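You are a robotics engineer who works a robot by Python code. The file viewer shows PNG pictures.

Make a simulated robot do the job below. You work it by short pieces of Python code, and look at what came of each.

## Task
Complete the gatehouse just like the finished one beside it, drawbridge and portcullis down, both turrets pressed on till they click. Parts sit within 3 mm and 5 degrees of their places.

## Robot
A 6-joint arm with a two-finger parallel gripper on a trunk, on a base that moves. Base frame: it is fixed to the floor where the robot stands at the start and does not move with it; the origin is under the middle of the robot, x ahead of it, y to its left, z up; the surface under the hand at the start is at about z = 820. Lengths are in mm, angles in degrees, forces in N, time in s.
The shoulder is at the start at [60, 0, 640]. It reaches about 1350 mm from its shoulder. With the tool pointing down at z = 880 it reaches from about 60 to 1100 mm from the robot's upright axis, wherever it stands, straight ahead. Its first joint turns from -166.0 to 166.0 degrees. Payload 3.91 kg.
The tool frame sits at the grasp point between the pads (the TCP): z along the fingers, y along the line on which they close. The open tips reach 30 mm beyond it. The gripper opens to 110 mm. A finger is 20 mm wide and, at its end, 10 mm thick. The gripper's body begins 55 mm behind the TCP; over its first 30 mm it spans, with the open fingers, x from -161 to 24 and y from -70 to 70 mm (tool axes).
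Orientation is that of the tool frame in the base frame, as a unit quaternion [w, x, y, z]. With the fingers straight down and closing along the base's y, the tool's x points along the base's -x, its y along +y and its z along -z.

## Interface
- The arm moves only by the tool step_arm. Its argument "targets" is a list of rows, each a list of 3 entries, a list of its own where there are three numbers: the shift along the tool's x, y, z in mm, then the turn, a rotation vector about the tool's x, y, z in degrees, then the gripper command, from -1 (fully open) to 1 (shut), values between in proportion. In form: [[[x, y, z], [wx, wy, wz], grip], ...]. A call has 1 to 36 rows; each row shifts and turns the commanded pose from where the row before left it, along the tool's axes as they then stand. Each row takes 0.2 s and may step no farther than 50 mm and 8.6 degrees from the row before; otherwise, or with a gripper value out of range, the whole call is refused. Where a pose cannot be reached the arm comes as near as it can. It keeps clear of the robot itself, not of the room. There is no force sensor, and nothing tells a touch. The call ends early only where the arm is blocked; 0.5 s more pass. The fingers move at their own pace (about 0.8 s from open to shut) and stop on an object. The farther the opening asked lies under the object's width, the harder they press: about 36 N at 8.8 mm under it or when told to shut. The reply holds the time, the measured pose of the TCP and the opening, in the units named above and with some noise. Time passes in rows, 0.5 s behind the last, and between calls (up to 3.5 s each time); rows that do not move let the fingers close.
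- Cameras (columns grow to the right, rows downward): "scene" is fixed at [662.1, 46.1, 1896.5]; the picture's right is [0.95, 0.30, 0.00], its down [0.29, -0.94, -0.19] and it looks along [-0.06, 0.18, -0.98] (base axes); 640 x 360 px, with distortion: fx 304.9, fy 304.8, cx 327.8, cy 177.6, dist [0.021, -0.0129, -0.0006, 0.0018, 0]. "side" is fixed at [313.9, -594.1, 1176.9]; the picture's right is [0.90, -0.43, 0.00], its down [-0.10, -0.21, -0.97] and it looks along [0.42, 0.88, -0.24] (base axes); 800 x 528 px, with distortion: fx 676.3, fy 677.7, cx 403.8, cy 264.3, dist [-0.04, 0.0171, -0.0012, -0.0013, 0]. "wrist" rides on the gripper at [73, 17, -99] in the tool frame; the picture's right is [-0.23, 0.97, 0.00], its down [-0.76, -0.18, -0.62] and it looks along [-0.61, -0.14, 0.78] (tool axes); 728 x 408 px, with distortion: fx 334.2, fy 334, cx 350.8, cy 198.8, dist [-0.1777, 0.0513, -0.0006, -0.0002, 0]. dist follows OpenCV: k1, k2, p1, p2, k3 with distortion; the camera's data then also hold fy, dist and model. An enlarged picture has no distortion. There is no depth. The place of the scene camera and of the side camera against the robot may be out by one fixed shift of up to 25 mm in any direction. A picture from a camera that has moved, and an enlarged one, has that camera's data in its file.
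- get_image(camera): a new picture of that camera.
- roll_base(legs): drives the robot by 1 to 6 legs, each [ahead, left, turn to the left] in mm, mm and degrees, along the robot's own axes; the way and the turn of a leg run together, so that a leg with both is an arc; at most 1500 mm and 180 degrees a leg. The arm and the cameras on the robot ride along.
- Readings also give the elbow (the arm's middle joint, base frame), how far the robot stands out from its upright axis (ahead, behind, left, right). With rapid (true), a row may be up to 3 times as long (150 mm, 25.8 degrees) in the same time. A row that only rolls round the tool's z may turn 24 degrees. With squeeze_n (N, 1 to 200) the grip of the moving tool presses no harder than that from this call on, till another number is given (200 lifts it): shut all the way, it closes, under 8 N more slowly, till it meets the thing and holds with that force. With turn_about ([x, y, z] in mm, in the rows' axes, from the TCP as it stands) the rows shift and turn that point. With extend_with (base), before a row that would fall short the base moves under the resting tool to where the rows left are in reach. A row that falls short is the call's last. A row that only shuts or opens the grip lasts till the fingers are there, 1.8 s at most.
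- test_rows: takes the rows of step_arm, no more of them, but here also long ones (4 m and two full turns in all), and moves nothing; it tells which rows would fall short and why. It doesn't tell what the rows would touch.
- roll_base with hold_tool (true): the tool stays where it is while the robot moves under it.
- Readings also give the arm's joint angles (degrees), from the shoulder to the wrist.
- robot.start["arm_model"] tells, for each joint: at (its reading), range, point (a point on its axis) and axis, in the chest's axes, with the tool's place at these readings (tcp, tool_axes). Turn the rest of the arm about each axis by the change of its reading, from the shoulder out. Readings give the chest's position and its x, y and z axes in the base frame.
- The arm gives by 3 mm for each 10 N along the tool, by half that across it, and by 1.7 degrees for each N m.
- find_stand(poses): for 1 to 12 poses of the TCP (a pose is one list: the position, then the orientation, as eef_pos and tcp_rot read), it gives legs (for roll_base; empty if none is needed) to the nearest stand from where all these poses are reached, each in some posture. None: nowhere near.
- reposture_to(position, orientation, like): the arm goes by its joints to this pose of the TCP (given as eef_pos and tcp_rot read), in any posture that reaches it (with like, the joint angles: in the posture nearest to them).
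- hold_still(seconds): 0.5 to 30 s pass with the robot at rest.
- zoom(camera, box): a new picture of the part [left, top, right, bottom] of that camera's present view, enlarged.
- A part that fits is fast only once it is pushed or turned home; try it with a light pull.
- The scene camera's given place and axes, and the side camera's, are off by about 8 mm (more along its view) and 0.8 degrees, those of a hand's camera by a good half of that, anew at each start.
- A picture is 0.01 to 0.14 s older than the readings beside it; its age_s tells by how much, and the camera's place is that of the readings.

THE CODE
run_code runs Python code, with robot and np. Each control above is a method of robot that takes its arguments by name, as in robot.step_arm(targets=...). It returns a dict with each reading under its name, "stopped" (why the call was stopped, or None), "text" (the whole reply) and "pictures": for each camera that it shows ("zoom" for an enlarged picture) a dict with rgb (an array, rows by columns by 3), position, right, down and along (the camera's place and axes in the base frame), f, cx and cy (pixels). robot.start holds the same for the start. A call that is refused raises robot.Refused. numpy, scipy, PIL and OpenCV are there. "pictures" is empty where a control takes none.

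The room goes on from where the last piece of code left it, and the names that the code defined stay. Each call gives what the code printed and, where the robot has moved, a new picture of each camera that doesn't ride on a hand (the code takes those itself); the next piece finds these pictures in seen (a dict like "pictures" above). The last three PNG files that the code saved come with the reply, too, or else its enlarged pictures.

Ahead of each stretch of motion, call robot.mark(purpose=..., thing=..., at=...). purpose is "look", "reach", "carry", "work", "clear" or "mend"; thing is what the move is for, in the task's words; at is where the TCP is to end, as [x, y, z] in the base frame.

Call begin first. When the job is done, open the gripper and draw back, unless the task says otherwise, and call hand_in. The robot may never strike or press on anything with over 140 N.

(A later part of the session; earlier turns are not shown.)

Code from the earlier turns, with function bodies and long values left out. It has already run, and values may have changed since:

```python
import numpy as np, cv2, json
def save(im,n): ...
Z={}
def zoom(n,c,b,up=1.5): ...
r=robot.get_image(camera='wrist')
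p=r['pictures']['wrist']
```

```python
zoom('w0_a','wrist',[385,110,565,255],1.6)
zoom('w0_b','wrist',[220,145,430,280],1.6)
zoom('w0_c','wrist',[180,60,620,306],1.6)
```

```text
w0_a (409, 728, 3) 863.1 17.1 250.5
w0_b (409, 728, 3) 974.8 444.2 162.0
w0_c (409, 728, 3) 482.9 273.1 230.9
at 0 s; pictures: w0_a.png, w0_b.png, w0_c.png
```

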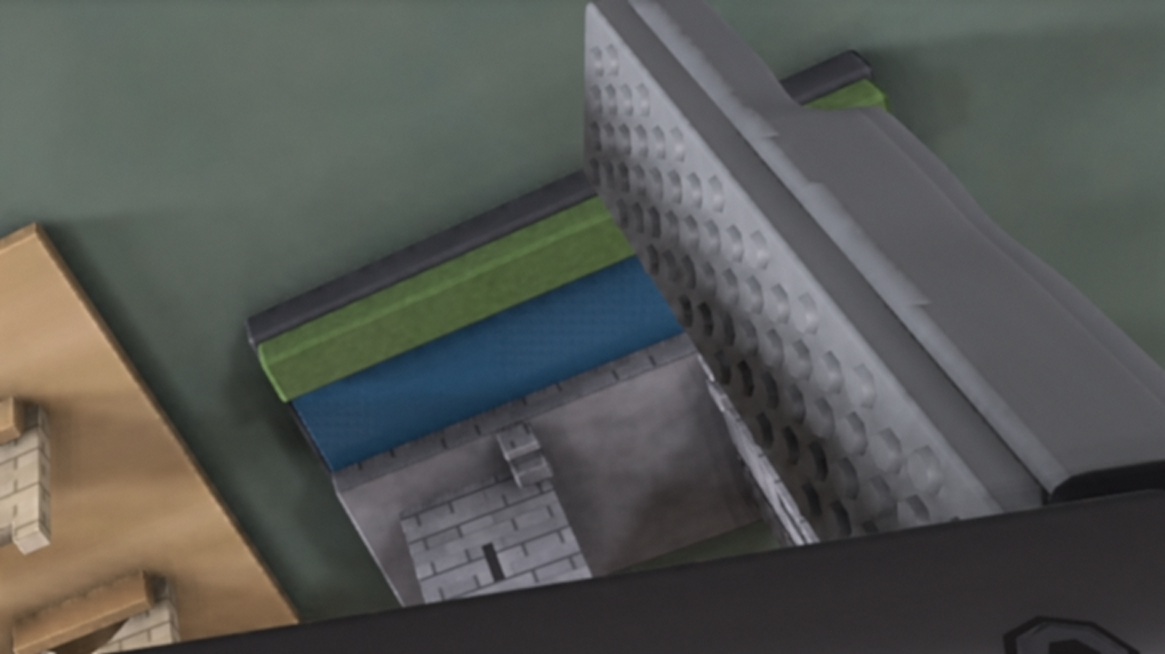

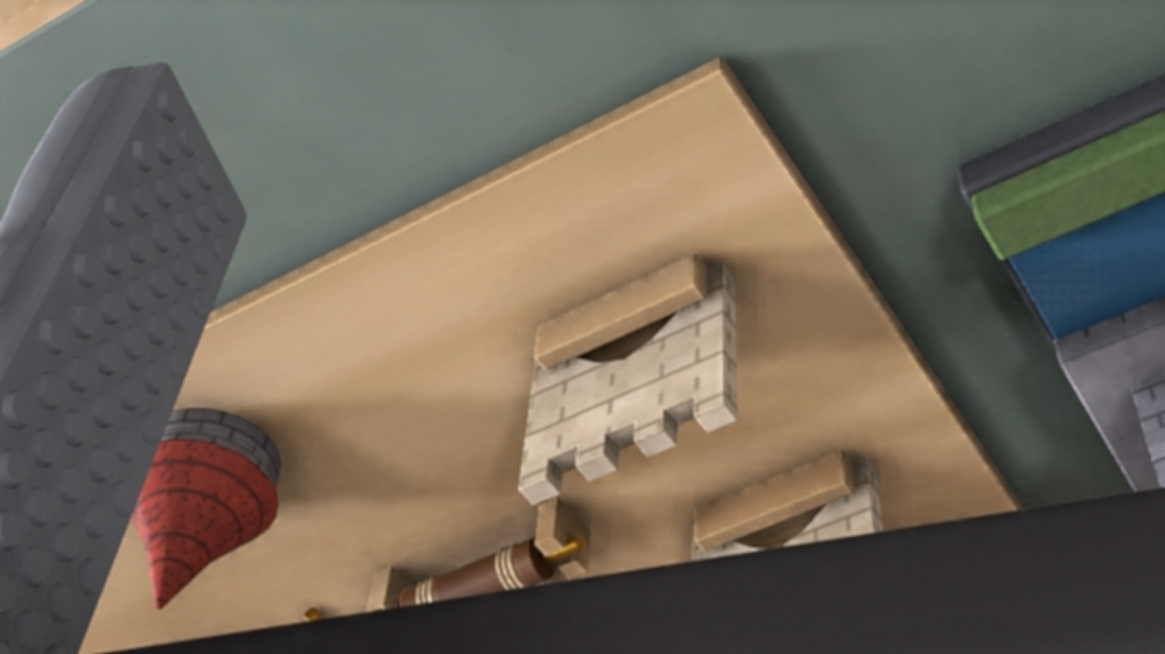

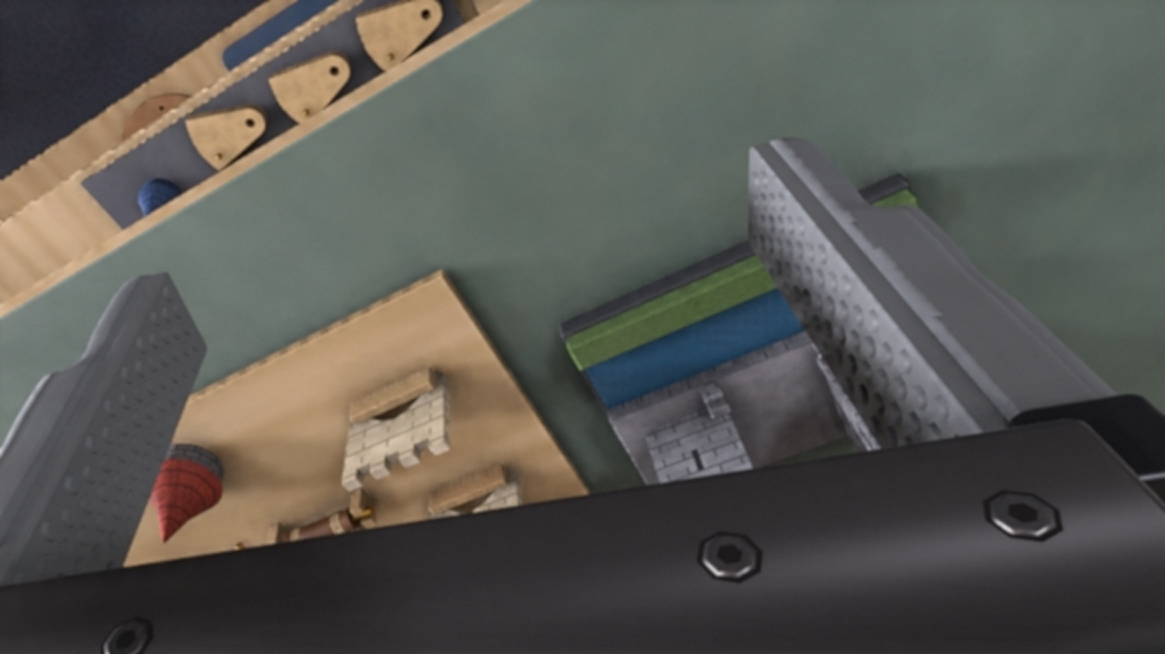

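```python
src = r'''
import numpy as np, cv2
from PIL import Image
from scipy.spatial.transform import Rotation as Rot
from scipy.optimize import least_squares
def Rz(d):
    a=np.radians(d);c,s=np.cos(a),np.sin(a);return np.array([[c,-s,0],[s,c,0],[0,0,1.]])
def rv(d):
    return cv2.Rodrigues(np.radians(np.array(d,float)))[0]
def q2R(q): return Rot.from_quat([q[1],q[2],q[3],q[0]]).as_matrix()
def R2q(R):
    q=Rot.from_matrix(R).as_quat(); return [q[3],q[0],q[1],q[2]]
def camR(p):
    R=np.array([p['right'],p['down'],p['along']],float).T
    U,_,Vt=np.linalg.svd(R); return U@Vt
'''
open('lib.py','w').write(src); exec(src)
# nominal hand-eye from the start data
st=robot.start
Rt0=q2R(st['tcp_rot']); pw=st['pictures']['wrist']
print('handeye pos',Rt0.T@(pw['position']-np.array(st['eef_pos'])))
print(Rt0.T@camR(pw))
HE_R=Rt0.T@camR(pw); HE_t=Rt0.T@(pw['position']-np.array(st['eef_pos']))
def raw_ray(p,x,y,up):
    x=(x+.5)/up-.5;y=(y+.5)/up-.5
    d=camR(p)@np.array([(x-p['cx'])/p['f'],(y-p['cy'])/p['f'],1]);return np.array(p['position']),d/np.linalg.norm(d)
def tri(rays):
    A=0;b=0
    for o,d in rays:
        M=np.eye(3)-np.outer(d,d);A=A+M;b=b+M@o
    X=np.linalg.solve(A,b);return X,[np.linalg.norm((np.eye(3)-np.outer(d,d))@(X-o)) for o,d in rays]
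for n,a,b in [('Lfo',(680,110),(237,118)),('Lbo',(884,110),(467,87)),('Lbi',(890,276),(603,116)),('Lfi',(684,276),(369,148)),('Rfi',(689,476),(538,191)),('Rbi',(898,476),(773,154)),('Rbo',(903,650),(928,187)),('Rfo',(692,650),(690,224)),('platFL',(569,248),(142,581))]:
    X,e=tri([raw_ray(Z['c_unf3'],*a,2),raw_ray(Z['s_unf2'],*b,1.5)]);print(n,X.round(1),np.round(e,1))
```

```text
handeye pos [ 72.36611007  17.74496611 -99.34496611]
[[-2.28256720e-01 -7.62386250e-01 -6.05529583e-01]
 [ 9.73600788e-01 -1.79130069e-01 -1.41470579e-01]
 [-6.13331802e-04 -6.21835689e-01  7.83147496e-01]]
Lfo [633.9 658.6 956.8] [2. 2.]
Lbo [689.3 675.8 956.9] [1.9 1.9]
Lbi [704.3 626.5 957.1] [1.9 1.9]
Lfi [648.7 609.3 957.2] [2.1 2.1]
Rfi [666.6 551.6 956.5] [2. 2.]
Rbi [722.  568.7 956.9] [2. 2.]
Rbo [736.8 519.  957.2] [1.9 1.9]
Rfo [681.3 501.7 957.2] [1.9 1.9]
platFL [610.8 668.4 855.8] [2. 2.]
at 0 s; pictures: none, as the robot has not moved
```

```python
zoom('s_shelf','side',[200,0,520,120],1.5)
zoom('c_shelf','scene',[380,0,640,360],2)
def full_ray(p,x,y):
    K=np.array([[p['f'],0,p['cx']],[0,p['fy'],p['cy']],[0,0,1]])
    n=cv2.undistortPoints(np.array([[[x,y]]],float),K,np.array(p['dist'],float))[0,0]
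    d=camR(p)@np.array([n[0],n[1],1]);return np.array(p['position']),d/np.linalg.norm(d)
```

```text
s_shelf (525, 800, 3) 1679.7 509.2 672.4
c_shelf (358, 640, 3) 305.4 309.1 176.5
at 0 s; pictures: s_shelf.png, c_shelf.png
```

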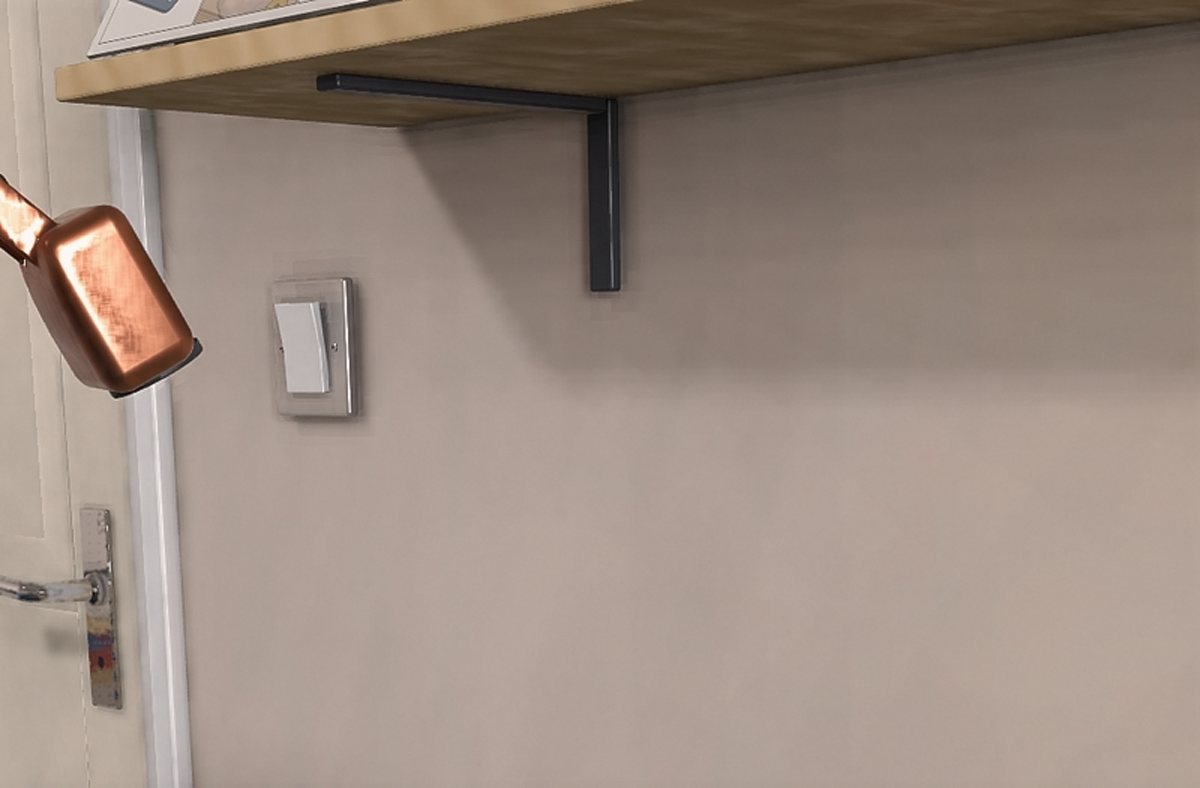

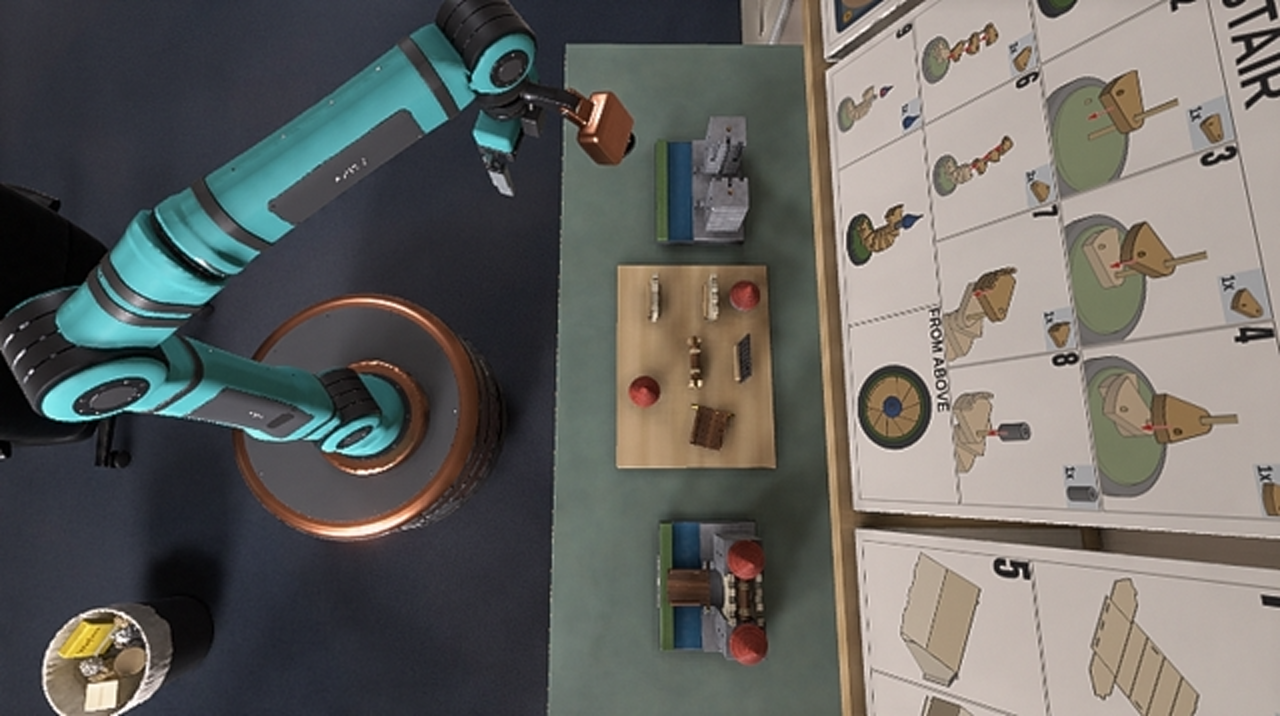

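```python
def plane(p,a,b,up):
    o,d1=raw_ray(p,*a,up);_,d2=raw_ray(p,*b,up);n=np.cross(d1,d2);return o,n/np.linalg.norm(n)
def hit(ray,pl):
    o,d=ray;p,n=pl;return o+d*((p-o)@n)/(d@n)
G0=np.array([685.4,588.9,0]);RG=Rz(17.2)
pl=plane(Z['c_shelf'],(803,45),(839,716),2)
for q in [(57,101),(300,55),(570,5)]:
    X=hit(raw_ray(Z['s_shelf'],*q,1.5),pl);print('shelf',X.round(),(RG.T@(X-G0)).round())
zs=X[2]
for q in [(400,127),(1190,25),(620,97)]:
    X=hit(raw_ray(Z['s_shelf'],*q,1.5),(np.array([0,0,zs]),np.array([0,0,1.])));print('wall',X.round(),(RG.T@(X-G0)).round())
for q in [(300,252),(790,362),(96,283),(520,520)]:
    X=hit(full_ray(st['pictures']['side'],*q),(np.array([0,0,822]),np.array([0,0,1.])));print('table edge',X.round(),(RG.T@(X-G0)).round())
# hand shape, in the plane y=437
for n,q in [('tip',(537,763)),('lamp low',(925,462)),('lamp out',(1028,400)),('lamp in',(812,300)),('lamp top',(915,232)),('grey box',(648,455)),('cam low',(172,322)),('cam out',(108,260)),('ring top',(470,175)),('body',(495,467)),('step',(530,665))]:
    y={'tip':372,'step':368,'body':367,'lamp low':412,'lamp out':420,'lamp in':412,'lamp top':412,'cam low':445,'cam out':455}.get(n,430)
    X=hit(raw_ray(Z['s_grip'],*q,1.5),(np.array([0,y,0]),np.array([0,1.,0])));print(n,(X-np.array(st['eef_pos'])).round(1))
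for n,a,b in [('screw',(767,216),(730,299))]:
    X,e=tri([raw_ray(Z['s_grip'],*a,1.5),raw_ray(Z['c_grip'],*b,2)]);print(n,X-np.array(st['eef_pos']),e)
```

```text
shelf [ 597.  913. 1335.] [  11.  336. 1335.]
shelf [ 669.  672. 1336.] [   9.   84. 1336.]
shelf [ 730.  469. 1337.] [   7. -128. 1337.]
wall [ 817.  984. 1337.] [ 243.  338. 1337.]
wall [1001.  405. 1337.] [ 247. -269. 1337.]
wall [ 878.  775. 1337.] [ 240.  121. 1337.]
table edge [769. 936. 822.] [182. 307. 822.]
table edge [1180.  -37.  822.] [ 287. -744.  822.]
table edge [317. 839. 822.] [-278.  348.  822.]
table edge [ 627. -173.  822.] [-281. -710.  822.]
tip [  7.  -65.3 -18.9]
lamp low [133.7 -25.3  67.3]
lamp out [169.5 -17.3  86.7]
lamp in [102.1 -25.3 116. ]
lamp top [134.9 -25.3 137.1]
grey box [52.2 -7.3 69.4]
cam low [-76.9   7.7 107.5]
cam out [-92.1  17.7 125.1]
ring top [  7.8  -7.3 150.7]
body [  2.5 -70.3  66. ]
step [  7.2 -69.3   9.8]
screw [ 93.66204289 -15.9181574  140.46628386] [np.float64(1.9196426107163176), np.float64(1.9196426107161617)]
at 0 s; pictures: none, as the robot has not moved
```

```python
for n in ['w0','w0_a','w0_b','w0_c']: print(Z[n]['position'],Z[n]['right'],Z[n]['along'])
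UP={n:1 for n in Z}
for n in Z:
    if n.startswith('c_') and n not in('c_fin','c_tray','c_unf'): UP[n]=2
    if n.startswith('s_') and n not in('s_fin','s_tray','s_unf'): UP[n]=1.5
    if n.startswith('w0_'): UP[n]=1.6
CAM={n:{'c':'scene','s':'side','w':'wrist'}[n[0]] for n in Z}
POSE={n:0 for n in Z}
POSES={0:dict(p=np.array(st['eef_pos']),R=q2R(st['tcp_rot']),w=st['gripper_width'])}
# parameter: (start, prior sigma)
PR={}
def par(n,v,s): PR[n]=(float(v),float(s))
for c in ['scene','side']:
    for a in 'xyz': par(c+'_p'+a,0,8); par(c+'_r'+a,0,.7)
for a in 'xyz': par('sh_'+a,0,13); par('wrist_p'+a,0,4); par('wrist_r'+a,0,.4)
for n,v,s in [('Gx',685,50),('Gy',589,50),('Gth',17.2,5),('zt',820,5),('a',29,5),('vi',30,5),('vo',82,5),('Ht',137,30),('Hp',36,30),('pfu',-48,20),('pv',98,20),('pbu',45,20),
 ('g1',-24,5),('g2',-15,5),('gd',5,3),('m',3.5,2),('md',14,5),('pegv',56,5),('pegh',8,4),
 ('Tx',760,80),('Ty',300,80),('Tth',17.2,5),('Th',8,5),('Tu',135,40),('Tv',170,40),
 ('WAu',-60,60),('WAv',110,60),('WBu',40,60),('WBv',110,60),('Wt',4,2),('Ww',35,5),('Wh',68,20),
 ('Pu',90,60),('Pv',0,60),('Pt',2.5,2),('Pw',35,8),('Ph',86,20),
 ('T1u',-90,60),('T1v',-40,60),('T2u',100,60),('T2v',110,60),('Tuh',75,20),
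 ('Lu',0,60),('Lv',0,60),('Lh',18,10),('Ll',43,10),
 ('Du',20,60),('Dv',-70,60),('Dth',76,20),('Dw',30,10),('Dl',68,10),('Dt',7,3),('Da',42,10),('Db',3.5,1),('Dr',3,1)]: par(n,v,s)
def Gp(P,u,v,z): return np.array([P['Gx'],P['Gy'],P['zt']])+Rz(P['Gth'])@np.array([u,v,z])
def Tp(P,u,v,z): return np.array([P['Tx'],P['Ty'],P['zt']+P['Th']])+Rz(P['Tth'])@np.array([u,v,z])
def Dp(P,a,b,z): # origin axle centre on the tray, a toward the axle end
    return Tp(P,*(np.array([P['Du'],P['Dv'],0])+Rz(P['Dth'])@np.array([a,b,z])))
def pose_of(P,k):
    d=POSES[k]
    if f'k{k}_px' in P:
        return d['p']+np.array([P[f'k{k}_p'+a] for a in 'xyz']), rv([P[f'k{k}_r'+a] for a in 'xyz'])@d['R']
    return d['p'],d['R']
def Hp(P,k,x,y,z):
    p,R=pose_of(P,k);return p+R@np.array([x,y,z])
def cam_of(P,n):
    p=Z[n];c=CAM[n];R=camR(p);o=np.array(p['position'],float)
    dp=np.array([P[c+'_p'+a] for a in 'xyz']);dr=rv([P[c+'_r'+a] for a in 'xyz'])
    if c=='wrist':
        tp,tR=pose_of(P,POSE[n])
        return tp+tR@(HE_t+dp), tR@HE_R@dr
    return o+dp+np.array([P['sh_'+a] for a in 'xyz']),R@dr
def proj(P,n,X,cam=None):
    o,R=cam or cam_of(P,n);p=Z[n];Y=(np.asarray(X)-o)@R
    xy=Y[...,:2]/Y[...,2:3]*p['f']+np.array([p['cx'],p['cy']])
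    return (xy+.5)*UP[n]-.5
def ray(P,n,x,y):
    o,R=cam_of(P,n);p=Z[n];x=(x+.5)/UP[n]-.5;y=(y+.5)/UP[n]-.5
    d=R@np.array([(x-p['cx'])/p['f'],(y-p['cy'])/p['f'],1]);return o,d/np.linalg.norm(d)
OBS=[]
def ob(n,expr,xy,s=1.5): OBS.append((n,expr,compile(expr,'e','eval'),np.array(xy,float),s))
def ev(P,code):
    env=dict(P); env.update(G=lambda *a:Gp(P,*a),T=lambda *a:Tp(P,*a),D=lambda *a:Dp(P,*a),H=lambda *a:Hp(P,*a),P=P,np=np,Rz=Rz)
    return eval(code,env)
def solve(P0=None,show=3.0,loss='soft_l1'):
    names=list(PR);x0=np.array([(P0 or {}).get(n,PR[n][0]) for n in names]);mu=np.array([PR[n][0] for n in names]);sg=np.array([PR[n][1] for n in names])
    def res(x):
        P=dict(zip(names,x));cams={}
        env=dict(P); env.update(G=lambda *a:Gp(P,*a),T=lambda *a:Tp(P,*a),D=lambda *a:Dp(P,*a),H=lambda *a:Hp(P,*a),P=P,np=np,Rz=Rz)
        r=[]
        for n,e,c,xy,s in OBS:
            if n not in cams: cams[n]=cam_of(P,n)
            r.append((proj(P,n,eval(c,env),cams[n])-xy)/s)
        return np.concatenate(r+[(x-mu)/sg])
    s=least_squares(res,x0,loss=loss,f_scale=2.0,x_scale=sg,max_nfev=25)
    P=dict(zip(names,s.x));C=np.linalg.inv(s.jac.T@s.jac);SD=dict(zip(names,np.sqrt(np.diag(C))))
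    r=s.fun[:2*len(OBS)].reshape(-1,2)
    print('rms',np.sqrt((r**2).mean()).round(2),len(OBS))
    for (n,e,c,xy,sg_),ri in zip(OBS,r):
        if np.abs(ri).max()>show: print('  ',n,e,xy,(ri*sg_).round(1))
    return P,SD
def showP(P,SD,names=None): print('; '.join(f'{n}={P[n]:.2f}({SD[n]:.2f})' for n in (names or P)))
for e,a,b in [('G(-a,vo,Ht)',(680,110),(237,118)),('G(a,vo,Ht)',(884,110),(467,87)),('G(a,vi,Ht)',(890,276),(603,116)),('G(-a,vi,Ht)',(684,276),(369,148)),('G(-a,-vi,Ht)',(689,476),(538,191)),('G(a,-vi,Ht)',(898,476),(773,154)),('G(a,-vo,Ht)',(903,650),(928,187)),('G(-a,-vo,Ht)',(692,650),(690,224)),('G(pfu,pv,Hp)',(569,248),(142,581))]:
    ob('c_unf3',e,a);ob('s_unf2',e,b)
ob('c_unf3','G(0,pegv,Ht+pegh)',(788,179),2.5);ob('c_unf3','G(0,-pegv,Ht+pegh)',(798,556),2.5)
ob('s_unf2','G(0,pegv,Ht+pegh)',(415,84),2);ob('s_unf2','G(0,-pegv,Ht+pegh)',(733,155),2)
ob('s_unf2','G(-a,vo,Hp)',(257,558));ob('s_unf2','G(a,-vo,Hp)',(937,672));ob('c_unf2','G(-a,-vo,Hp)',(645,648));ob('c_unf2','G(a,-vo,Hp)',(837,648));ob('c_unf2','G(pfu,-pv,Hp)',(577,696));ob('c_unf2','G(pbu,-pv,Hp)',(873,697))
for e,q in [('G(g1,-vi-gd,Ht)',(706,494)),('G(g2,-vi-gd,Ht)',(741,494)),('G(-g2,-vi-gd,Ht)',(847,494)),('G(-g1,-vi-gd,Ht)',(882,494)),('G(-m,-vi-md,Ht)',(781,528)),('G(m,-vi-md,Ht)',(806,528)),('G(-m,vi+md,Ht)',(773,226)),('G(m,vi+md,Ht)',(798,226)),('G(g1,vi+gd,Ht)',(701,257)),('G(g2,vi+gd,Ht)',(735,257)),('G(-g2,vi+gd,Ht)',(839,257)),('G(-g1,vi+gd,Ht)',(874,257))]: ob('c_unf3',e,q)
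ob('c_tr1','T(-Tu,Tv,0)',(191,47));ob('c_tr1','T(Tu,Tv,0)',(1080,47));ob('c_tr2','T(-Tu,-Tv,0)',(189,687));ob('c_tr2','T(Tu,-Tv,0)',(1135,689))
ob('s_tray','T(-Tu,Tv,0)',(12,259));ob('s_tray','T(-Tu,-Tv,0)',(428,447));ob('s_tray','T(Tu,-Tv,0)',(774,306));ob('s_tray','T(-Tu,-Tv,-Th)',(429,461))
for W,c,s in [('WA',[(405,89),(431,89),(408,324),(434,324),(396,381),(421,381)],[(164,235),(201,227),(408,316),(446,307),(418,682),(455,673)]),('WB',[(757,89),(783,89),(763,324),(790,324),(735,381),(758,381)],[(615,137),(649,129),(865,209),(899,201)])]:
    E=[f'T({W}u-Wt,{W}v+Ww,Wh)',f'T({W}u+Wt,{W}v+Ww,Wh)',f'T({W}u-Wt,{W}v-Ww,Wh)',f'T({W}u+Wt,{W}v-Ww,Wh)',f'T({W}u-Wt,{W}v-Ww,0)',f'T({W}u+Wt,{W}v-Ww,0)']
    for e,q in zip(E,c): ob('c_tr1',e,q)
    for e,q in zip(E,s): ob('s_tr1',e,q)
E=['T(Pu-Pt,Pv+Pw,Ph)','T(Pu+Pt,Pv+Pw,Ph)','T(Pu-Pt,Pv-Pw,Ph)','T(Pu+Pt,Pv-Pw,Ph)','T(Pu-Pt,Pv-Pw,0)','T(Pu+Pt,Pv-Pw,0)']
for e,q in zip(E,[(428,76),(447,71),(720,148),(738,143),(715,610),(731,605)]): ob('s_tr2',e,q,2)
for e,q in zip(E[:2],[(965,452),(981,452)]): ob('c_tr1',e,q)
for e,q in zip(E[2:],[(974,143),(992,143),(919,185),(934,185)]): ob('c_tr2',e,q)
ob('c_tr2','T(T1u,T1v,Tuh)',(359,216),2);ob('s_tr1','T(T1u,T1v,Tuh)',(853,496));ob('s_tr2','T(T1u,T1v,Tuh)',(46,468));ob('w0_b','T(T1u,T1v,Tuh)',(160,607),2)
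ob('c_tr1','T(T2u,T2v,Tuh)',(985,175),2);ob('s_tr1','T(T2u,T2v,Tuh)',(967,92));ob('s_tr2','T(T2u,T2v,Tuh)',(161,66))
ob('c_tr1','T(Lu,Lv+Ll,Lh)',(652,471),2.5);ob('c_tr2','T(Lu,Lv-Ll,Lh)',(658,210),2);ob('s_tr2','T(Lu,Lv-Ll,Lh)',(427,646))
ob('c_tr2','D(0,Da,Dt/2)',(633,319),2);ob('c_tr2','D(0,-Da,Dt/2)',(889,382),2);ob('s_tr3','D(0,Da,Dt/2)',(530,434))
ob('c_tr2','D(-Dl,Dw,Dt)',(621,545));ob('c_tr2','D(-Dl,-Dw,Dt)',(803,590));ob('c_tr2','D(Db,Dw,Dt)',(674,320));ob('c_tr2','D(Db,-Dw,Dt)',(851,363))
ob('s_tr3','D(-Dl,Dw,Dt)',(822,538));ob('s_tr3','D(-Dl,-Dw,Dt)',(1107,477));ob('s_tr3','D(-Dl,Dw,0)',(823,574));ob('s_tr3','D(-Dl,-Dw,0)',(1107,512))
# wrist view at the start
ob('w0_b','T(-Tu,Tv,0)',(720,68),2);ob('w0_b','T(WAu-Wt,WAv-Ww,Wh)',(518,487),2);ob('w0_b','T(WAu+Wt,WAv-Ww,Wh)',(531,504),2);ob('w0_b','T(WAu+Wt,WAv+Ww,Wh)',(737,419),2);ob('w0_b','T(WAu-Wt,WAv+Ww,Wh)',(725,402),2)
ob('w0_a','G(-a,-vo,Hp)',(401,518),2);ob('w0_a','G(pfu,-pv,Hp)',(337,491),2)
# fingers
ob('w0_b','H(0,10,-54.9,30)',(166,61),5);ob('w0_b','H(0,-10,-54.9,30)',(248,215),5);ob('w0_c','H(0,10,54.9,30)',(751,145),3)
ob('s_grip2','H(0,0,-63,30)',(636,734),4);ob('s_grip2','H(0,10,54.9,30)',(507,675),4)
ob('c_grip','H(0,0,-62,30)',(497,622),4)
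P,SD=solve();showP(P,SD)
```

```text
[ 311.7  454.9 1207.6] [0.2263 0.9741 0.0011] [ 0.6074 -0.1403 -0.7819]
[ 311.7  454.9 1207.6] [0.2263 0.9741 0.0011] [ 0.6074 -0.1403 -0.7819]
[ 311.7  454.9 1207.6] [0.2263 0.9741 0.0011] [ 0.6074 -0.1403 -0.7819]
[ 311.7  454.9 1207.6] [0.2263 0.9741 0.0011] [ 0.6074 -0.1403 -0.7819]
rms 2.42 116
   s_unf2 G(pfu,pv,Hp) [142. 581.] [-1.6 -6. ]
   s_unf2 G(-a,vo,Hp) [257. 558.] [ 1.3 14.6]
   c_unf2 G(pbu,-pv,Hp) [873. 697.] [9.4 0.3]
   s_tr1 T(T1u,T1v,Tuh) [853. 496.] [ 7.  -1.1]
   s_tr2 T(T1u,T1v,Tuh) [ 46. 468.] [ 7.  -0.2]
   w0_b T(T1u,T1v,Tuh) [160. 607.] [-7.7 18.3]
   s_tr2 T(Lu,Lv-Ll,Lh) [427. 646.] [ -0.5 -12.2]
   c_tr2 D(0,Da,Dt/2) [633. 319.] [-8.8 -6.5]
   c_tr2 D(0,-Da,Dt/2) [889. 382.] [ 6.5 -0.5]
   s_tr3 D(0,Da,Dt/2) [530. 434.] [-15.3   0.8]
   c_tr2 D(Db,Dw,Dt) [674. 320.] [-0.5 -8.9]
   c_tr2 D(Db,-Dw,Dt) [851. 363.] [ 3.8 -5.9]
   s_tr3 D(-Dl,-Dw,Dt) [1107.  477.] [ 6.1 -3.4]
   s_tr3 D(-Dl,Dw,0) [823. 574.] [-2.2  5.7]
   s_tr3 D(-Dl,-Dw,0) [1107.  512.] [4.5 4.6]
   w0_b T(-Tu,Tv,0) [720.  68.] [ 0.4 10.7]
   w0_b T(WAu-Wt,WAv-Ww,Wh) [518. 487.] [ 0.5 15.6]
   w0_b T(WAu+Wt,WAv-Ww,Wh) [531. 504.] [ 2.6 14.3]
   w0_b T(WAu+Wt,WAv+Ww,Wh) [737. 419.] [ 0.4 14.6]
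   w0_b T(WAu-Wt,WAv+Ww,Wh) [725. 402.] [-1.5 14.4]
   w0_a G(pfu,-pv,Hp) [337. 491.] [ 5.7 11.1]
   w0_b H(0,10,-54.9,30) [166.  61.] [-43.6 -13.2]
   w0_b H(0,-10,-54.9,30) [248. 215.] [-37.4  -4.2]
   w0_c H(0,10,54.9,30) [751. 145.] [-22.3  -5.7]
   s_grip2 H(0,0,-63,30) [636. 734.] [-18.5  20.2]
   s_grip2 H(0,10,54.9,30) [507. 675.] [-18.6  16.6]
scene_px=-0.73(5.72); scene_rx=0.17(0.13); scene_py=1.29(5.67); scene_ry=-0.06(0.15); scene_pz=-0.16(6.21); scene_rz=-0.04(0.30); side_px=-0.57(5.93); side_rx=-0.15(0.06); side_py=-1.05(6.26); side_ry=-0.02(0.29); side_pz=-1.37(5.72); side_rz=0.02(0.09); sh_x=-3.43(6.19); wrist_px=-0.14(1.22); wrist_rx=-0.03(0.26); sh_y=0.63(6.94); wrist_py=-0.20(1.98); wrist_ry=-0.00(0.29); sh_z=-4.04(6.15); wrist_pz=-0.29(1.88); wrist_rz=-0.00(0.27); Gx=681.10(2.94); Gy=596.21(2.62); Gth=16.92(0.31); zt=819.96(2.62); a=29.15(0.25); vi=30.78(0.31); vo=82.22(0.68); Ht=127.43(1.53); Hp=27.12(1.30); pfu=-49.14(0.49); pv=97.68(0.83); pbu=43.19(2.70); g1=-24.19(0.31); g2=-14.89(0.25); gd=5.14(0.27); m=3.50(0.22); md=14.38(0.47); pegv=56.14(0.68); pegh=7.85(0.51); Tx=726.95(3.06); Ty=271.69(2.45); Tth=17.29(0.30); Th=8.41(1.19); Tu=135.96(1.09); Tv=180.93(1.43); WAu=-70.54(0.64); WAv=110.83(0.91); WBu=30.54(0.39); WBv=110.84(0.91); Wt=3.94(0.09); Ww=34.95(0.29); Wh=64.55(0.55); Pu=80.39(0.69); Pv=-0.38(0.33); Pt=2.46(0.15); Pw=35.02(0.31); Ph=83.11(0.71); T1u=-88.58(0.90); T1v=-54.05(0.70); T2u=90.34(0.87); T2v=119.19(1.07); Tuh=67.14(0.59); Lu=-0.82(0.59); Lv=-1.63(0.98); Lh=17.77(2.29); Ll=43.45(0.91); Du=30.03(0.48); Dv=-83.46(0.85); Dth=75.71(0.26); Dw=26.96(0.29); Dl=66.50(0.80); Dt=7.06(0.38); Da=40.44(1.06); Db=3.49(0.79); Dr=3.00(1.00)
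at 0 s; pictures: none, as the robot has not moved
```

```python
import time
def solve(P0=None,show=2.5,its=8):
    names=list(PR);x=np.array([(P0 or {}).get(n,PR[n][0]) for n in names]);mu=np.array([PR[n][0] for n in names]);sg=np.array([PR[n][1] for n in names])
    def res(x):
        P=dict(zip(names,x));cams={};pts={}
        env=dict(P); env.update(G=lambda *a:Gp(P,*a),T=lambda *a:Tp(P,*a),D=lambda *a:Dp(P,*a),H=lambda *a:Hp(P,*a),P=P,np=np,Rz=Rz)
        r=[]
        for n,e,c,xy,s in OBS:
            key=(CAM[n],POSE[n] if CAM[n]=='wrist' else 0)
            if key not in cams: cams[key]=cam_of(P,n)
            if e not in pts: pts[e]=eval(c,env)
            r.append((proj(P,n,pts[e],cams[key])-xy)/s)
        return np.concatenate(r+[(x-mu)/sg])
    N=2*len(OBS)
    for it in range(its):
        r=res(x)
        if it<2 or it==its-2:
            J=np.array([(res(x+np.eye(len(x))[i]*1e-3)-r)/1e-3 for i in range(len(x))]).T
        w=np.ones(len(r))
        if it>0: w[:N]=(1+(r[:N]/2)**2)**-.25
        dx=np.linalg.lstsq(J*w[:,None],-r*w,rcond=None)[0];x=x+dx
    r=res(x);P=dict(zip(names,x));Jw=J*w[:,None];C=np.linalg.inv(Jw.T@Jw);SD=dict(zip(names,np.sqrt(np.diag(C))))
    r=r[:N].reshape(-1,2)
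    print('rms',np.sqrt((r**2).mean()).round(2),len(OBS),'last step',np.abs(dx).max().round(3))
    for (n,e,c,xy,sg_),ri in zip(OBS,r):
        if np.abs(ri).max()>show: print('  ',n,e,xy,(ri*sg_).round(1))
    return P,SD
t=time.time();P,SD=solve(P);showP(P,SD);print(time.time()-t)
```

```text
rms 0.89 116 last step 0.001
   s_unf2 G(pfu,pv,Hp) [142. 581.] [-1.8 -4.4]
   s_unf2 G(-a,vo,Hp) [257. 558.] [ 2.5 15.5]
   w0_a G(-a,-vo,Hp) [401. 518.] [-0.7 -5.1]
scene_px=0.20(5.56); scene_rx=-0.05(0.11); scene_py=1.83(5.54); scene_ry=-0.50(0.12); scene_pz=-4.49(5.89); scene_rz=0.12(0.21); side_px=-2.19(5.65); side_rx=-0.16(0.05); side_py=0.91(6.00); side_ry=0.02(0.21); side_pz=0.64(5.53); side_rz=0.14(0.07); sh_x=-5.25(5.68); wrist_px=1.85(0.54); wrist_rx=-0.05(0.12); sh_y=7.23(6.45); wrist_py=-3.42(0.71); wrist_ry=-0.07(0.22); sh_z=-10.18(5.77); wrist_pz=-0.39(0.76); wrist_rz=-0.17(0.18); Gx=674.46(2.22); Gy=590.65(1.75); Gth=16.85(0.23); zt=821.26(1.94); a=28.77(0.21); vi=30.20(0.26); vo=81.38(0.56); Ht=124.75(1.15); Hp=25.49(0.89); pfu=-48.99(0.43); pv=96.51(0.69); pbu=39.18(0.55); g1=-24.18(0.26); g2=-14.55(0.23); gd=5.48(0.24); m=3.47(0.21); md=15.27(0.30); pegv=56.53(0.52); pegh=6.71(0.30); Tx=718.73(2.34); Ty=269.61(1.78); Tth=17.15(0.22); Th=7.26(0.76); Tu=134.11(0.90); Tv=178.76(1.17); WAu=-69.17(0.54); WAv=109.80(0.79); WBu=30.60(0.34); WBv=109.78(0.78); Wt=3.81(0.08); Ww=34.65(0.24); Wh=63.54(0.46); Pu=80.14(0.59); Pv=0.08(0.30); Pt=2.24(0.13); Pw=34.76(0.27); Ph=81.36(0.59); T1u=-87.22(0.66); T1v=-52.18(0.50); T2u=90.08(0.77); T2v=118.37(0.96); Tuh=65.71(0.47); Lu=0.28(0.45); Lv=0.15(0.49); Lh=14.80(0.37); Ll=44.12(0.51); Du=29.98(0.36); Dv=-83.03(0.64); Dth=75.95(0.20); Dw=26.13(0.21); Dl=64.15(0.55); Dt=5.66(0.22); Da=37.63(0.37); Db=2.37(0.41); Dr=3.00(1.00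)
0.7817084789276123
at 0 s; pictures: none, as the robot has not moved
```

```python
OBS[:]=[o for o in OBS if not(o[0]=='s_unf2' and o[1]=='G(-a,vo,Hp)')]
P,SD=solve(P)
from scipy.spatial.transform import Slerp
RD=np.diag([-1.,1,-1])
def ori(h,pitch=0): return Rz(h-180)@RD@rv([0,-pitch,0])
print(ori(180,10).round(3))
CMD=dict(p=np.array(st['eef_pos'],float),R=q2R(st['tcp_rot']),g=-1.0)
def w2g(w): return float(np.clip(1-w/55,-1,1))
def smooth(x): x=np.clip(x,0,1);return x*x*(3-2*x)
def curve(pts,rad=40):
    pts=[np.array(p,float) for p in pts];out=[pts[0]]
    for i in range(1,len(pts)-1):
        a,b,c=pts[i-1],pts[i],pts[i+1];r=rad[i-1] if np.ndim(rad) else rad
        la,lc=np.linalg.norm(a-b),np.linalg.norm(c-b)
        s=b+(a-b)/la*min(r,la*(.5 if i>1 else 1));e=b+(c-b)/lc*min(r,lc*(.5 if i<len(pts)-2 else 1))
        for t in np.linspace(0,1,20): out.append((1-t)**2*s+2*t*(1-t)*b+t*t*e)
    out.append(pts[-1]);out=np.array(out)
    L=np.r_[0,np.cumsum(np.linalg.norm(np.diff(out,axis=0),axis=1))]
    return out,L
def plan(pts,R1=None,w=None,rad=40,vmax=40,wmax=7.5,rf=(0,1),gf=(0,.8),nmin=2,ramp=3):
    C,L=curve([CMD['p']]+list(pts),rad);R0=CMD['R'];R1=R0 if R1 is None else R1
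    dv=Rot.from_matrix(R0.T@R1).as_rotvec();g0=CMD['g'];g1=g0 if w is None else w2g(w)
    for n in range(nmin,200):
        k=np.arange(n);v=np.minimum(1,np.minimum(k+.7,n-k-.3)/ramp);s=np.r_[0,np.cumsum(v)]/v.sum()
        ps=np.array([np.interp(s*L[-1],L,C[:,i]) for i in range(3)]).T if L[-1]>1e-9 else np.repeat(C[:1],n+1,0)
        f=np.clip((s-rf[0])/(rf[1]-rf[0]),0,1)
        if rf!=(0,1): f=.5*f+.5*smooth(f)
        if np.linalg.norm(np.diff(ps,axis=0),axis=1).max()<=vmax and np.degrees(np.linalg.norm(dv))*np.diff(f).max()<=wmax: break
    gs=g0+(g1-g0)*np.clip((s-gf[0])/(gf[1]-gf[0]),0,1)
    return [(ps[i],R0@Rot.from_rotvec(dv*f[i]).as_matrix(),gs[i]) for i in range(1,n+1)]
def rows_of(poses):
    p,R=CMD['p'],CMD['R'];rows=[]
    for p1,R1,g in poses:
        rows.append([(R.T@(p1-p)).round(4).tolist(),np.degrees(Rot.from_matrix(R.T@R1).as_rotvec()).round(4).tolist(),round(float(g),4)]);p,R=p1,R1
    return rows
LAST={}
def toG(X): return Rz(P['Gth']).T@(np.array(X)-np.array([P['Gx'],P['Gy'],P['zt']]))
def toT(X): return Rz(P['Tth']).T@(np.array(X)-np.array([P['Tx'],P['Ty'],P['zt']+P['Th']]))
def run(poses,**kw):
    global LAST
    assert len(poses)<=36,len(poses)
    r=robot.step_arm(targets=rows_of(poses),**kw);LAST=r
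    CMD.update(p=poses[-1][0].copy(),R=poses[-1][1].copy(),g=poses[-1][2])
    e=np.array(r['eef_pos'])-CMD['p'];er=np.degrees(Rot.from_matrix(q2R(r['tcp_rot'])@CMD['R'].T).as_rotvec())
    print(f"t={r['time']} rows={len(poses)} stopped={r['stopped']} pos={r['eef_pos']} err={e.round(2)} rot err={er.round(2)} width={r['gripper_width']} joints={r['joint angles']}")
    return r
def test(poses): print(len(poses),robot.test_rows(targets=rows_of(poses))['text'])
# rails
for n,q,im in [('rail L top axle end',(655,374),'s_tr3'),('rail L top free end',(814,461),'s_tr3')]:
    X,e=tri([ray(P,im,*q),ray(P,'c_tr2',*( (671,375) if 'axle' in n else (634,529)))]);print(n,(Rz(P['Dth']).T@(toT(X)-[P['Du'],P['Dv'],0])).round(1),e)
for n,q,q2 in [('rail R top axle end',(912,322),(839,419)),('rail R top free end',(1079,406),(806,572))]:
    X,e=tri([ray(P,'s_tr3',*q),ray(P,'c_tr2',*q2)]);print(n,(Rz(P['Dth']).T@(toT(X)-[P['Du'],P['Dv'],0])).round(1),e)
hD=P['Tth']+P['Dth']+180
RDg=ori(hD,10)
tipD=Dp(P,-33,0,8.5);gD=tipD-RDg@[0,0,30]
hov=gD+[0,0,60]
print(gD,hov)
ps=plan([hov+[-60,40,70],hov],RDg,w=80,rad=120,rf=(0,.92))
test(ps);print(np.array([toT(p[0]) for p in ps]).round())
```

```text
rms 0.53 115 last step 0.0
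   w0_a G(-a,-vo,Hp) [401. 518.] [-0.7 -5.4]
[[-0.985  0.     0.174]
 [ 0.     1.     0.   ]
 [-0.174  0.    -0.985]]
rail L top axle end [-14.7  24.2  15.3] [np.float64(0.09695046690813137), np.float64(0.09695046690800799)]
rail L top free end [-59.6  24.9  16. ] [np.float64(0.0052126949755016225), np.float64(0.005212694975558685)]
rail R top axle end [-15.1 -24.3  15.5] [np.float64(0.2490822153267981), np.float64(0.24908221532677793)]
rail R top free end [-59.2 -24.4  15.7] [np.float64(0.3173992449843372), np.float64(0.3173992449844335)]
[773.74777199 160.74443519 866.30772424] [773.74777199 160.74443519 926.30772424]
20 every row is in reach
[[-266.  254.  278.]
 [-256.  241.  274.]
 [-241.  220.  267.]
 [-223.  197.  259.]
 [-206.  175.  251.]
 [-189.  152.  243.]
 [-171.  129.  235.]
 [-154.  106.  227.]
 [-137.   83.  219.]
 [-119.   61.  211.]
 [-102.   38.  203.]
 [ -85.   15.  195.]
 [ -68.   -7.  186.]
 [ -51.  -29.  175.]
 [ -35.  -50.  162.]
 [ -19.  -71.  147.]
 [  -3.  -90.  131.]
 [  10. -106.  114.]
 [  18. -116.  103.]
 [  21. -120.   98.]]
at 0 s; pictures: scene, side
```

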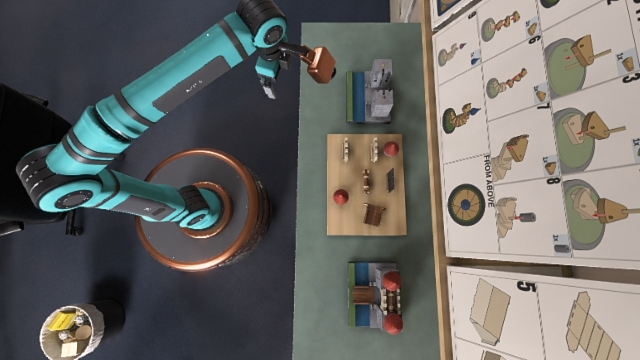

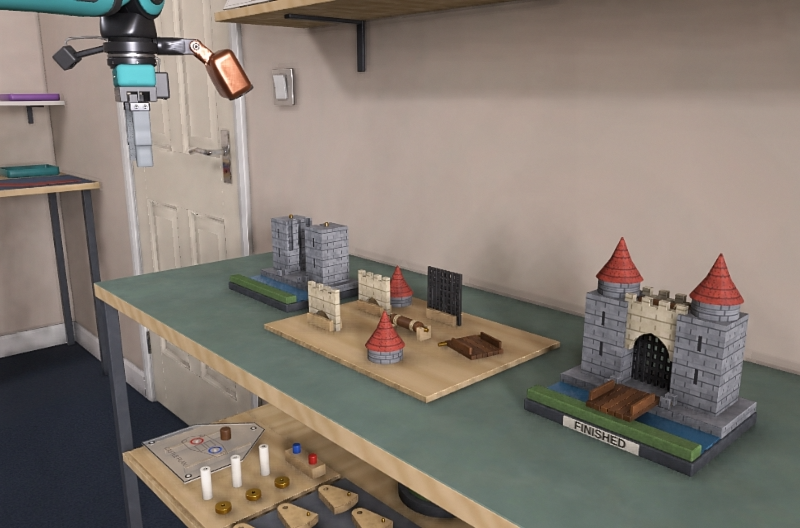

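```python
NP=[0]
def newpose(r=None):
    r=r or LAST;NP[0]+=1;k=NP[0]
    pw=robot.get_image(camera='wrist')['pictures']['wrist']
    Rw=camR(pw)@HE_R.T;pp=np.array(pw['position'])-Rw@HE_t
    POSES[k]=dict(p=np.array(r['eef_pos'],float),R=q2R(r['tcp_rot']),w=r['gripper_width'],pw=pp,Rw=Rw,cmd=(CMD['p'].copy(),CMD['R'].copy()),img=pw)
    print('pose',k,'from camera data',(pp-POSES[k]['p']).round(2),np.degrees(Rot.from_matrix(Rw@POSES[k]['R'].T).as_rotvec()).round(2))
    return k
def zm(n,c,b,up=None):
    up=up or {'scene':2,'side':1.5,'wrist':1.6}[c]
    zoom(n,c,[int(round(v)) for v in b],up);UP[n]=up;CAM[n]=c;POSE[n]=NP[0]
SZ={'scene':(640,360),'side':(800,528),'wrist':(728,408)}
def fullpx(c,X):
    p=st['pictures'][c];n={'scene':'c_unf3','side':'s_unf2'}.get(c)
    if c=='wrist':
        tp,tR=pose_of(P,NP[0]);o=tp+tR@(HE_t+np.array([P['wrist_p'+a] for a in 'xyz']));R=tR@HE_R@rv([P['wrist_r'+a] for a in 'xyz'])
    else: o,R=cam_of(P,n)
    Y=(np.array(X,float)-o)@R;K=np.array([[p['f'],0,p['cx']],[0,p['fy'],p['cy']],[0,0,1]])
    return cv2.projectPoints(Y.reshape(1,3),np.zeros(3),np.zeros(3),K,np.array(p['dist'],float))[0][0,0]
def zat(n,c,X,mag=6,up=None):
    W,Hh=SZ[c];x,y=fullpx(c,X);w,h=W/mag/2,Hh/mag/2
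    x=np.clip(x,w,W-w);y=np.clip(y,h,Hh-h);zm(n,c,[x-w,y-h,x+w,y+h],up)
robot.mark(purpose='reach',thing='drawbridge',at=gD.round(1).tolist())
run(ps);k=newpose()
zm('w1_a','wrist',[170,10,560,270])
zat('s1_a','side',tipD+[0,0,35],5)
zat('c1_a','scene',tipD+[0,0,35],5)
```

```text
t=5.2 rows=20 stopped=None pos=[772.8, 160.6, 926.7] err=[-0.95 -0.14  0.39] rot err=[-0.1   0.23 -0.12] width=80.9 joints=[-9.9, 12.8, 0.0, 90.0, 10.2, 76.2, -85.4]
pose 1 from camera data [-0.   -0.9  -0.77] [ 0.16 -0.27  0.02]
w1_a (409, 728, 3) 468.2 338.8 300.1
s1_a (525, 800, 3) 3367.9 43.9 -13.4
c1_a (358, 640, 3) 1517.8 91.2 -7.1
at 5 s; pictures: scene, side, w1_a.png, s1_a.png, c1_a.png
```

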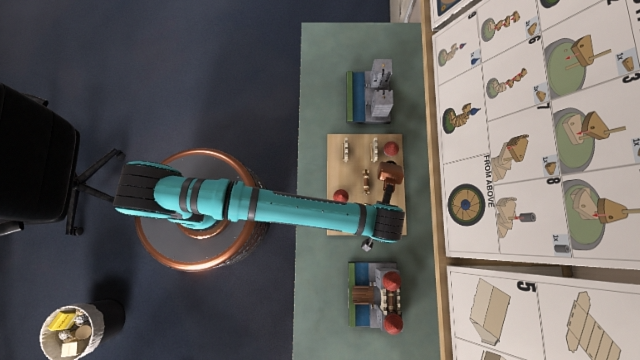

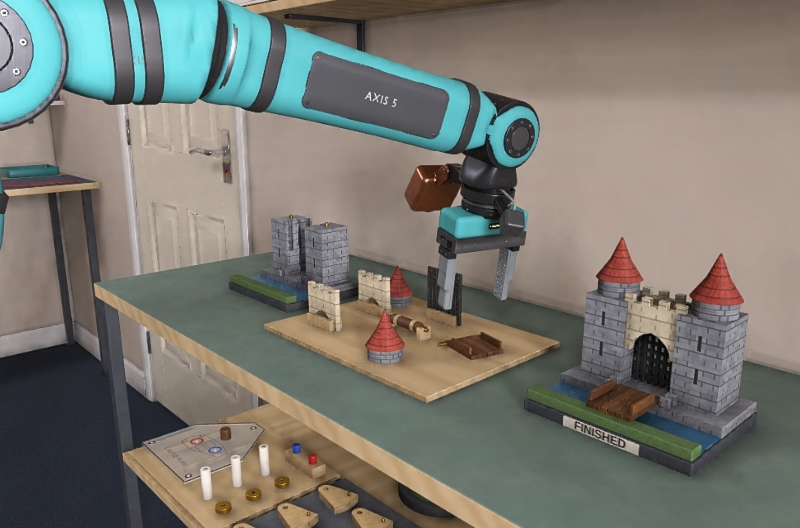

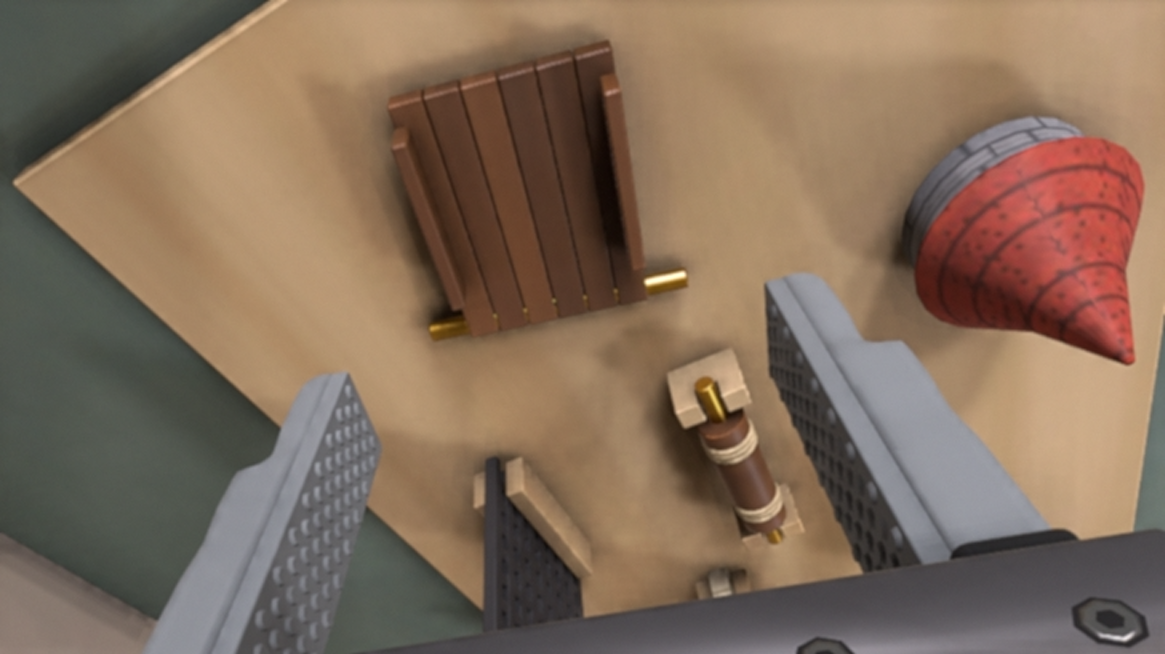

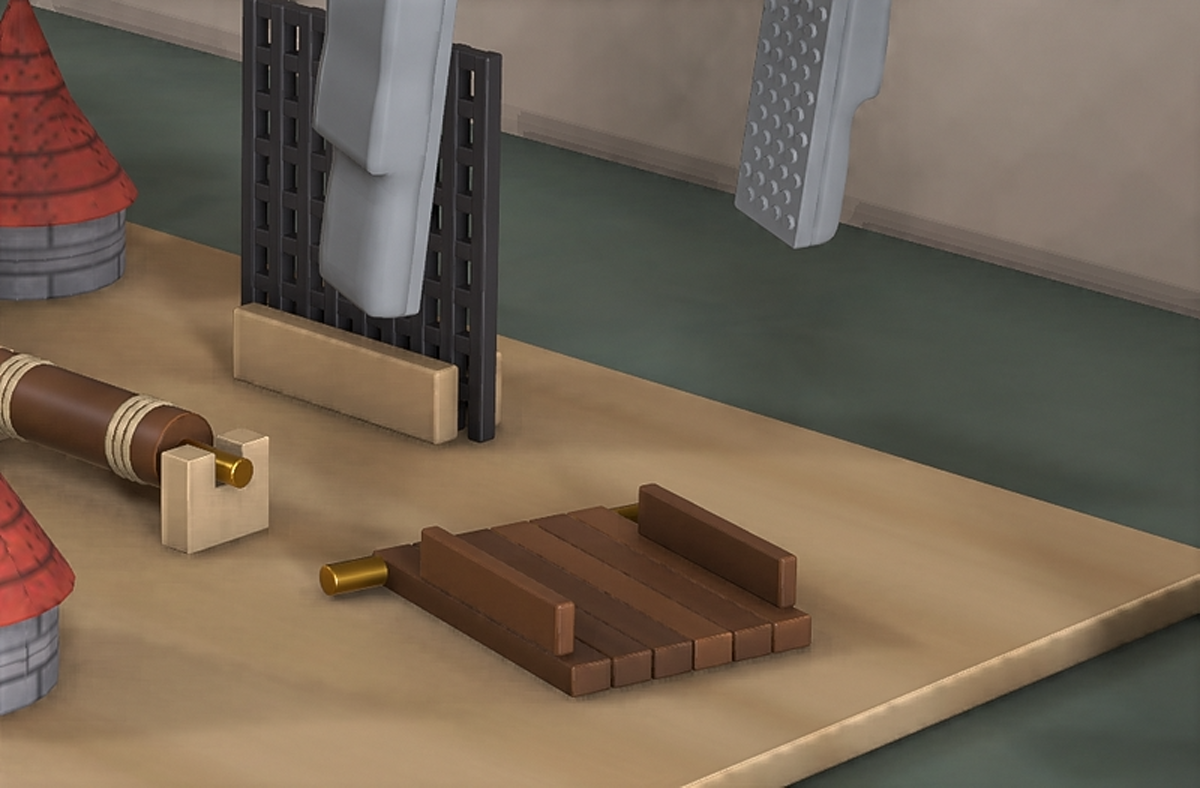

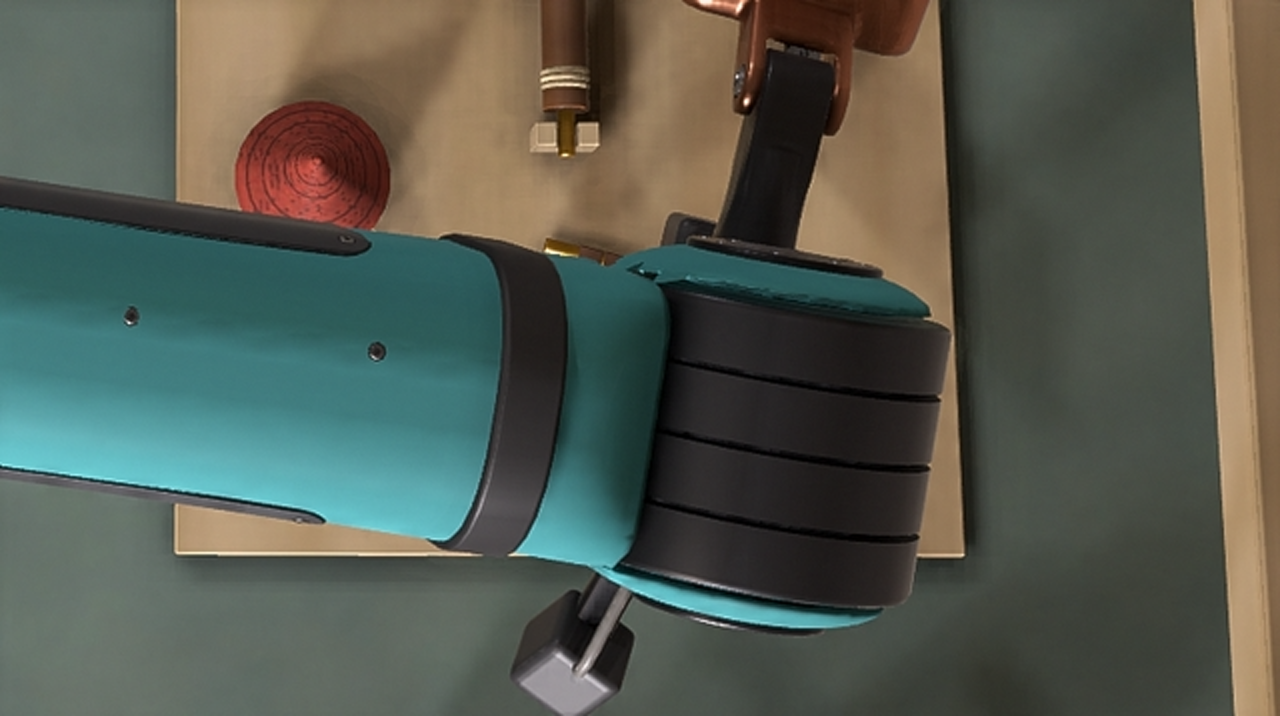

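```python
print(LAST['text']); print(list(LAST['pictures']))
for src_,pw in [('step',LAST['pictures'].get('wrist')),('img',POSES[1]['img']),('zoom',Z['w1_a']),('again',robot.get_image(camera='wrist')['pictures']['wrist'])]:
    if pw is None: continue
    Rt=q2R(LAST['tcp_rot']);print(src_,pw['position'],pw['right'],pw['along'],pw['age_s'],(Rt.T@(pw['position']-np.array(LAST['eef_pos']))).round(2),np.degrees(Rot.from_matrix((Rt@HE_R).T@camR(pw)).as_rotvec()).round(2))
zm('w1_b','wrist',[265,15,445,135])
zm('w1_c','wrist',[270,90,500,240])
zm('s1_b','side',[400,85,560,325])
```

```text
time: 5.2
eef_pos: [772.8, 160.6, 926.7]
tcp_rot: [-0.058, 0.722, -0.686, -0.064]
gripper_width: 80.9
joint angles: [-9.9, 12.8, 0.0, 90.0, 10.2, 76.2, -85.4]
elbow: [233.4, 31.2, 1207.5]
joints allow a turn about the tool's z of: [250.0, -80.0]
robot x, y, heading: [-0.4, -7.9, -0.1]
stands out: [830.0, 305.0, 308.0, 305.0]
chest position: [62.6, 1.6, 638.2]
chest axes: [[1.0, 0.0, -0.004], [0.0, 1.0, -0.0006], [0.004, 0.0006, 1.0]]
[]
img [ 759.6   70.3 1011.1] [-0.984   0.1739  0.0397] [ 0.1038  0.7393 -0.6653] 0.035 [ 73.65  18.17 -98.47] [-0.2  -0.14 -0.19]
zoom [ 759.6   70.3 1011.1] [-0.984   0.1739  0.0397] [ 0.1038  0.7393 -0.6653] 0.035 [ 73.65  18.17 -98.47] [-0.2  -0.14 -0.19]
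again [ 759.6   70.3 1011.1] [-0.984   0.1739  0.0397] [ 0.1038  0.7393 -0.6653] 0.035 [ 73.65  18.17 -98.47] [-0.2  -0.14 -0.19]
w1_b (409, 728, 3) 1027.6 349.5 606.2
w1_c (409, 728, 3) 864.3 267.3 297.5
s1_b (525, 800, 3) 1475.9 232.7 391.9
at 5 s; pictures: w1_b.png, w1_c.png, s1_b.png
```

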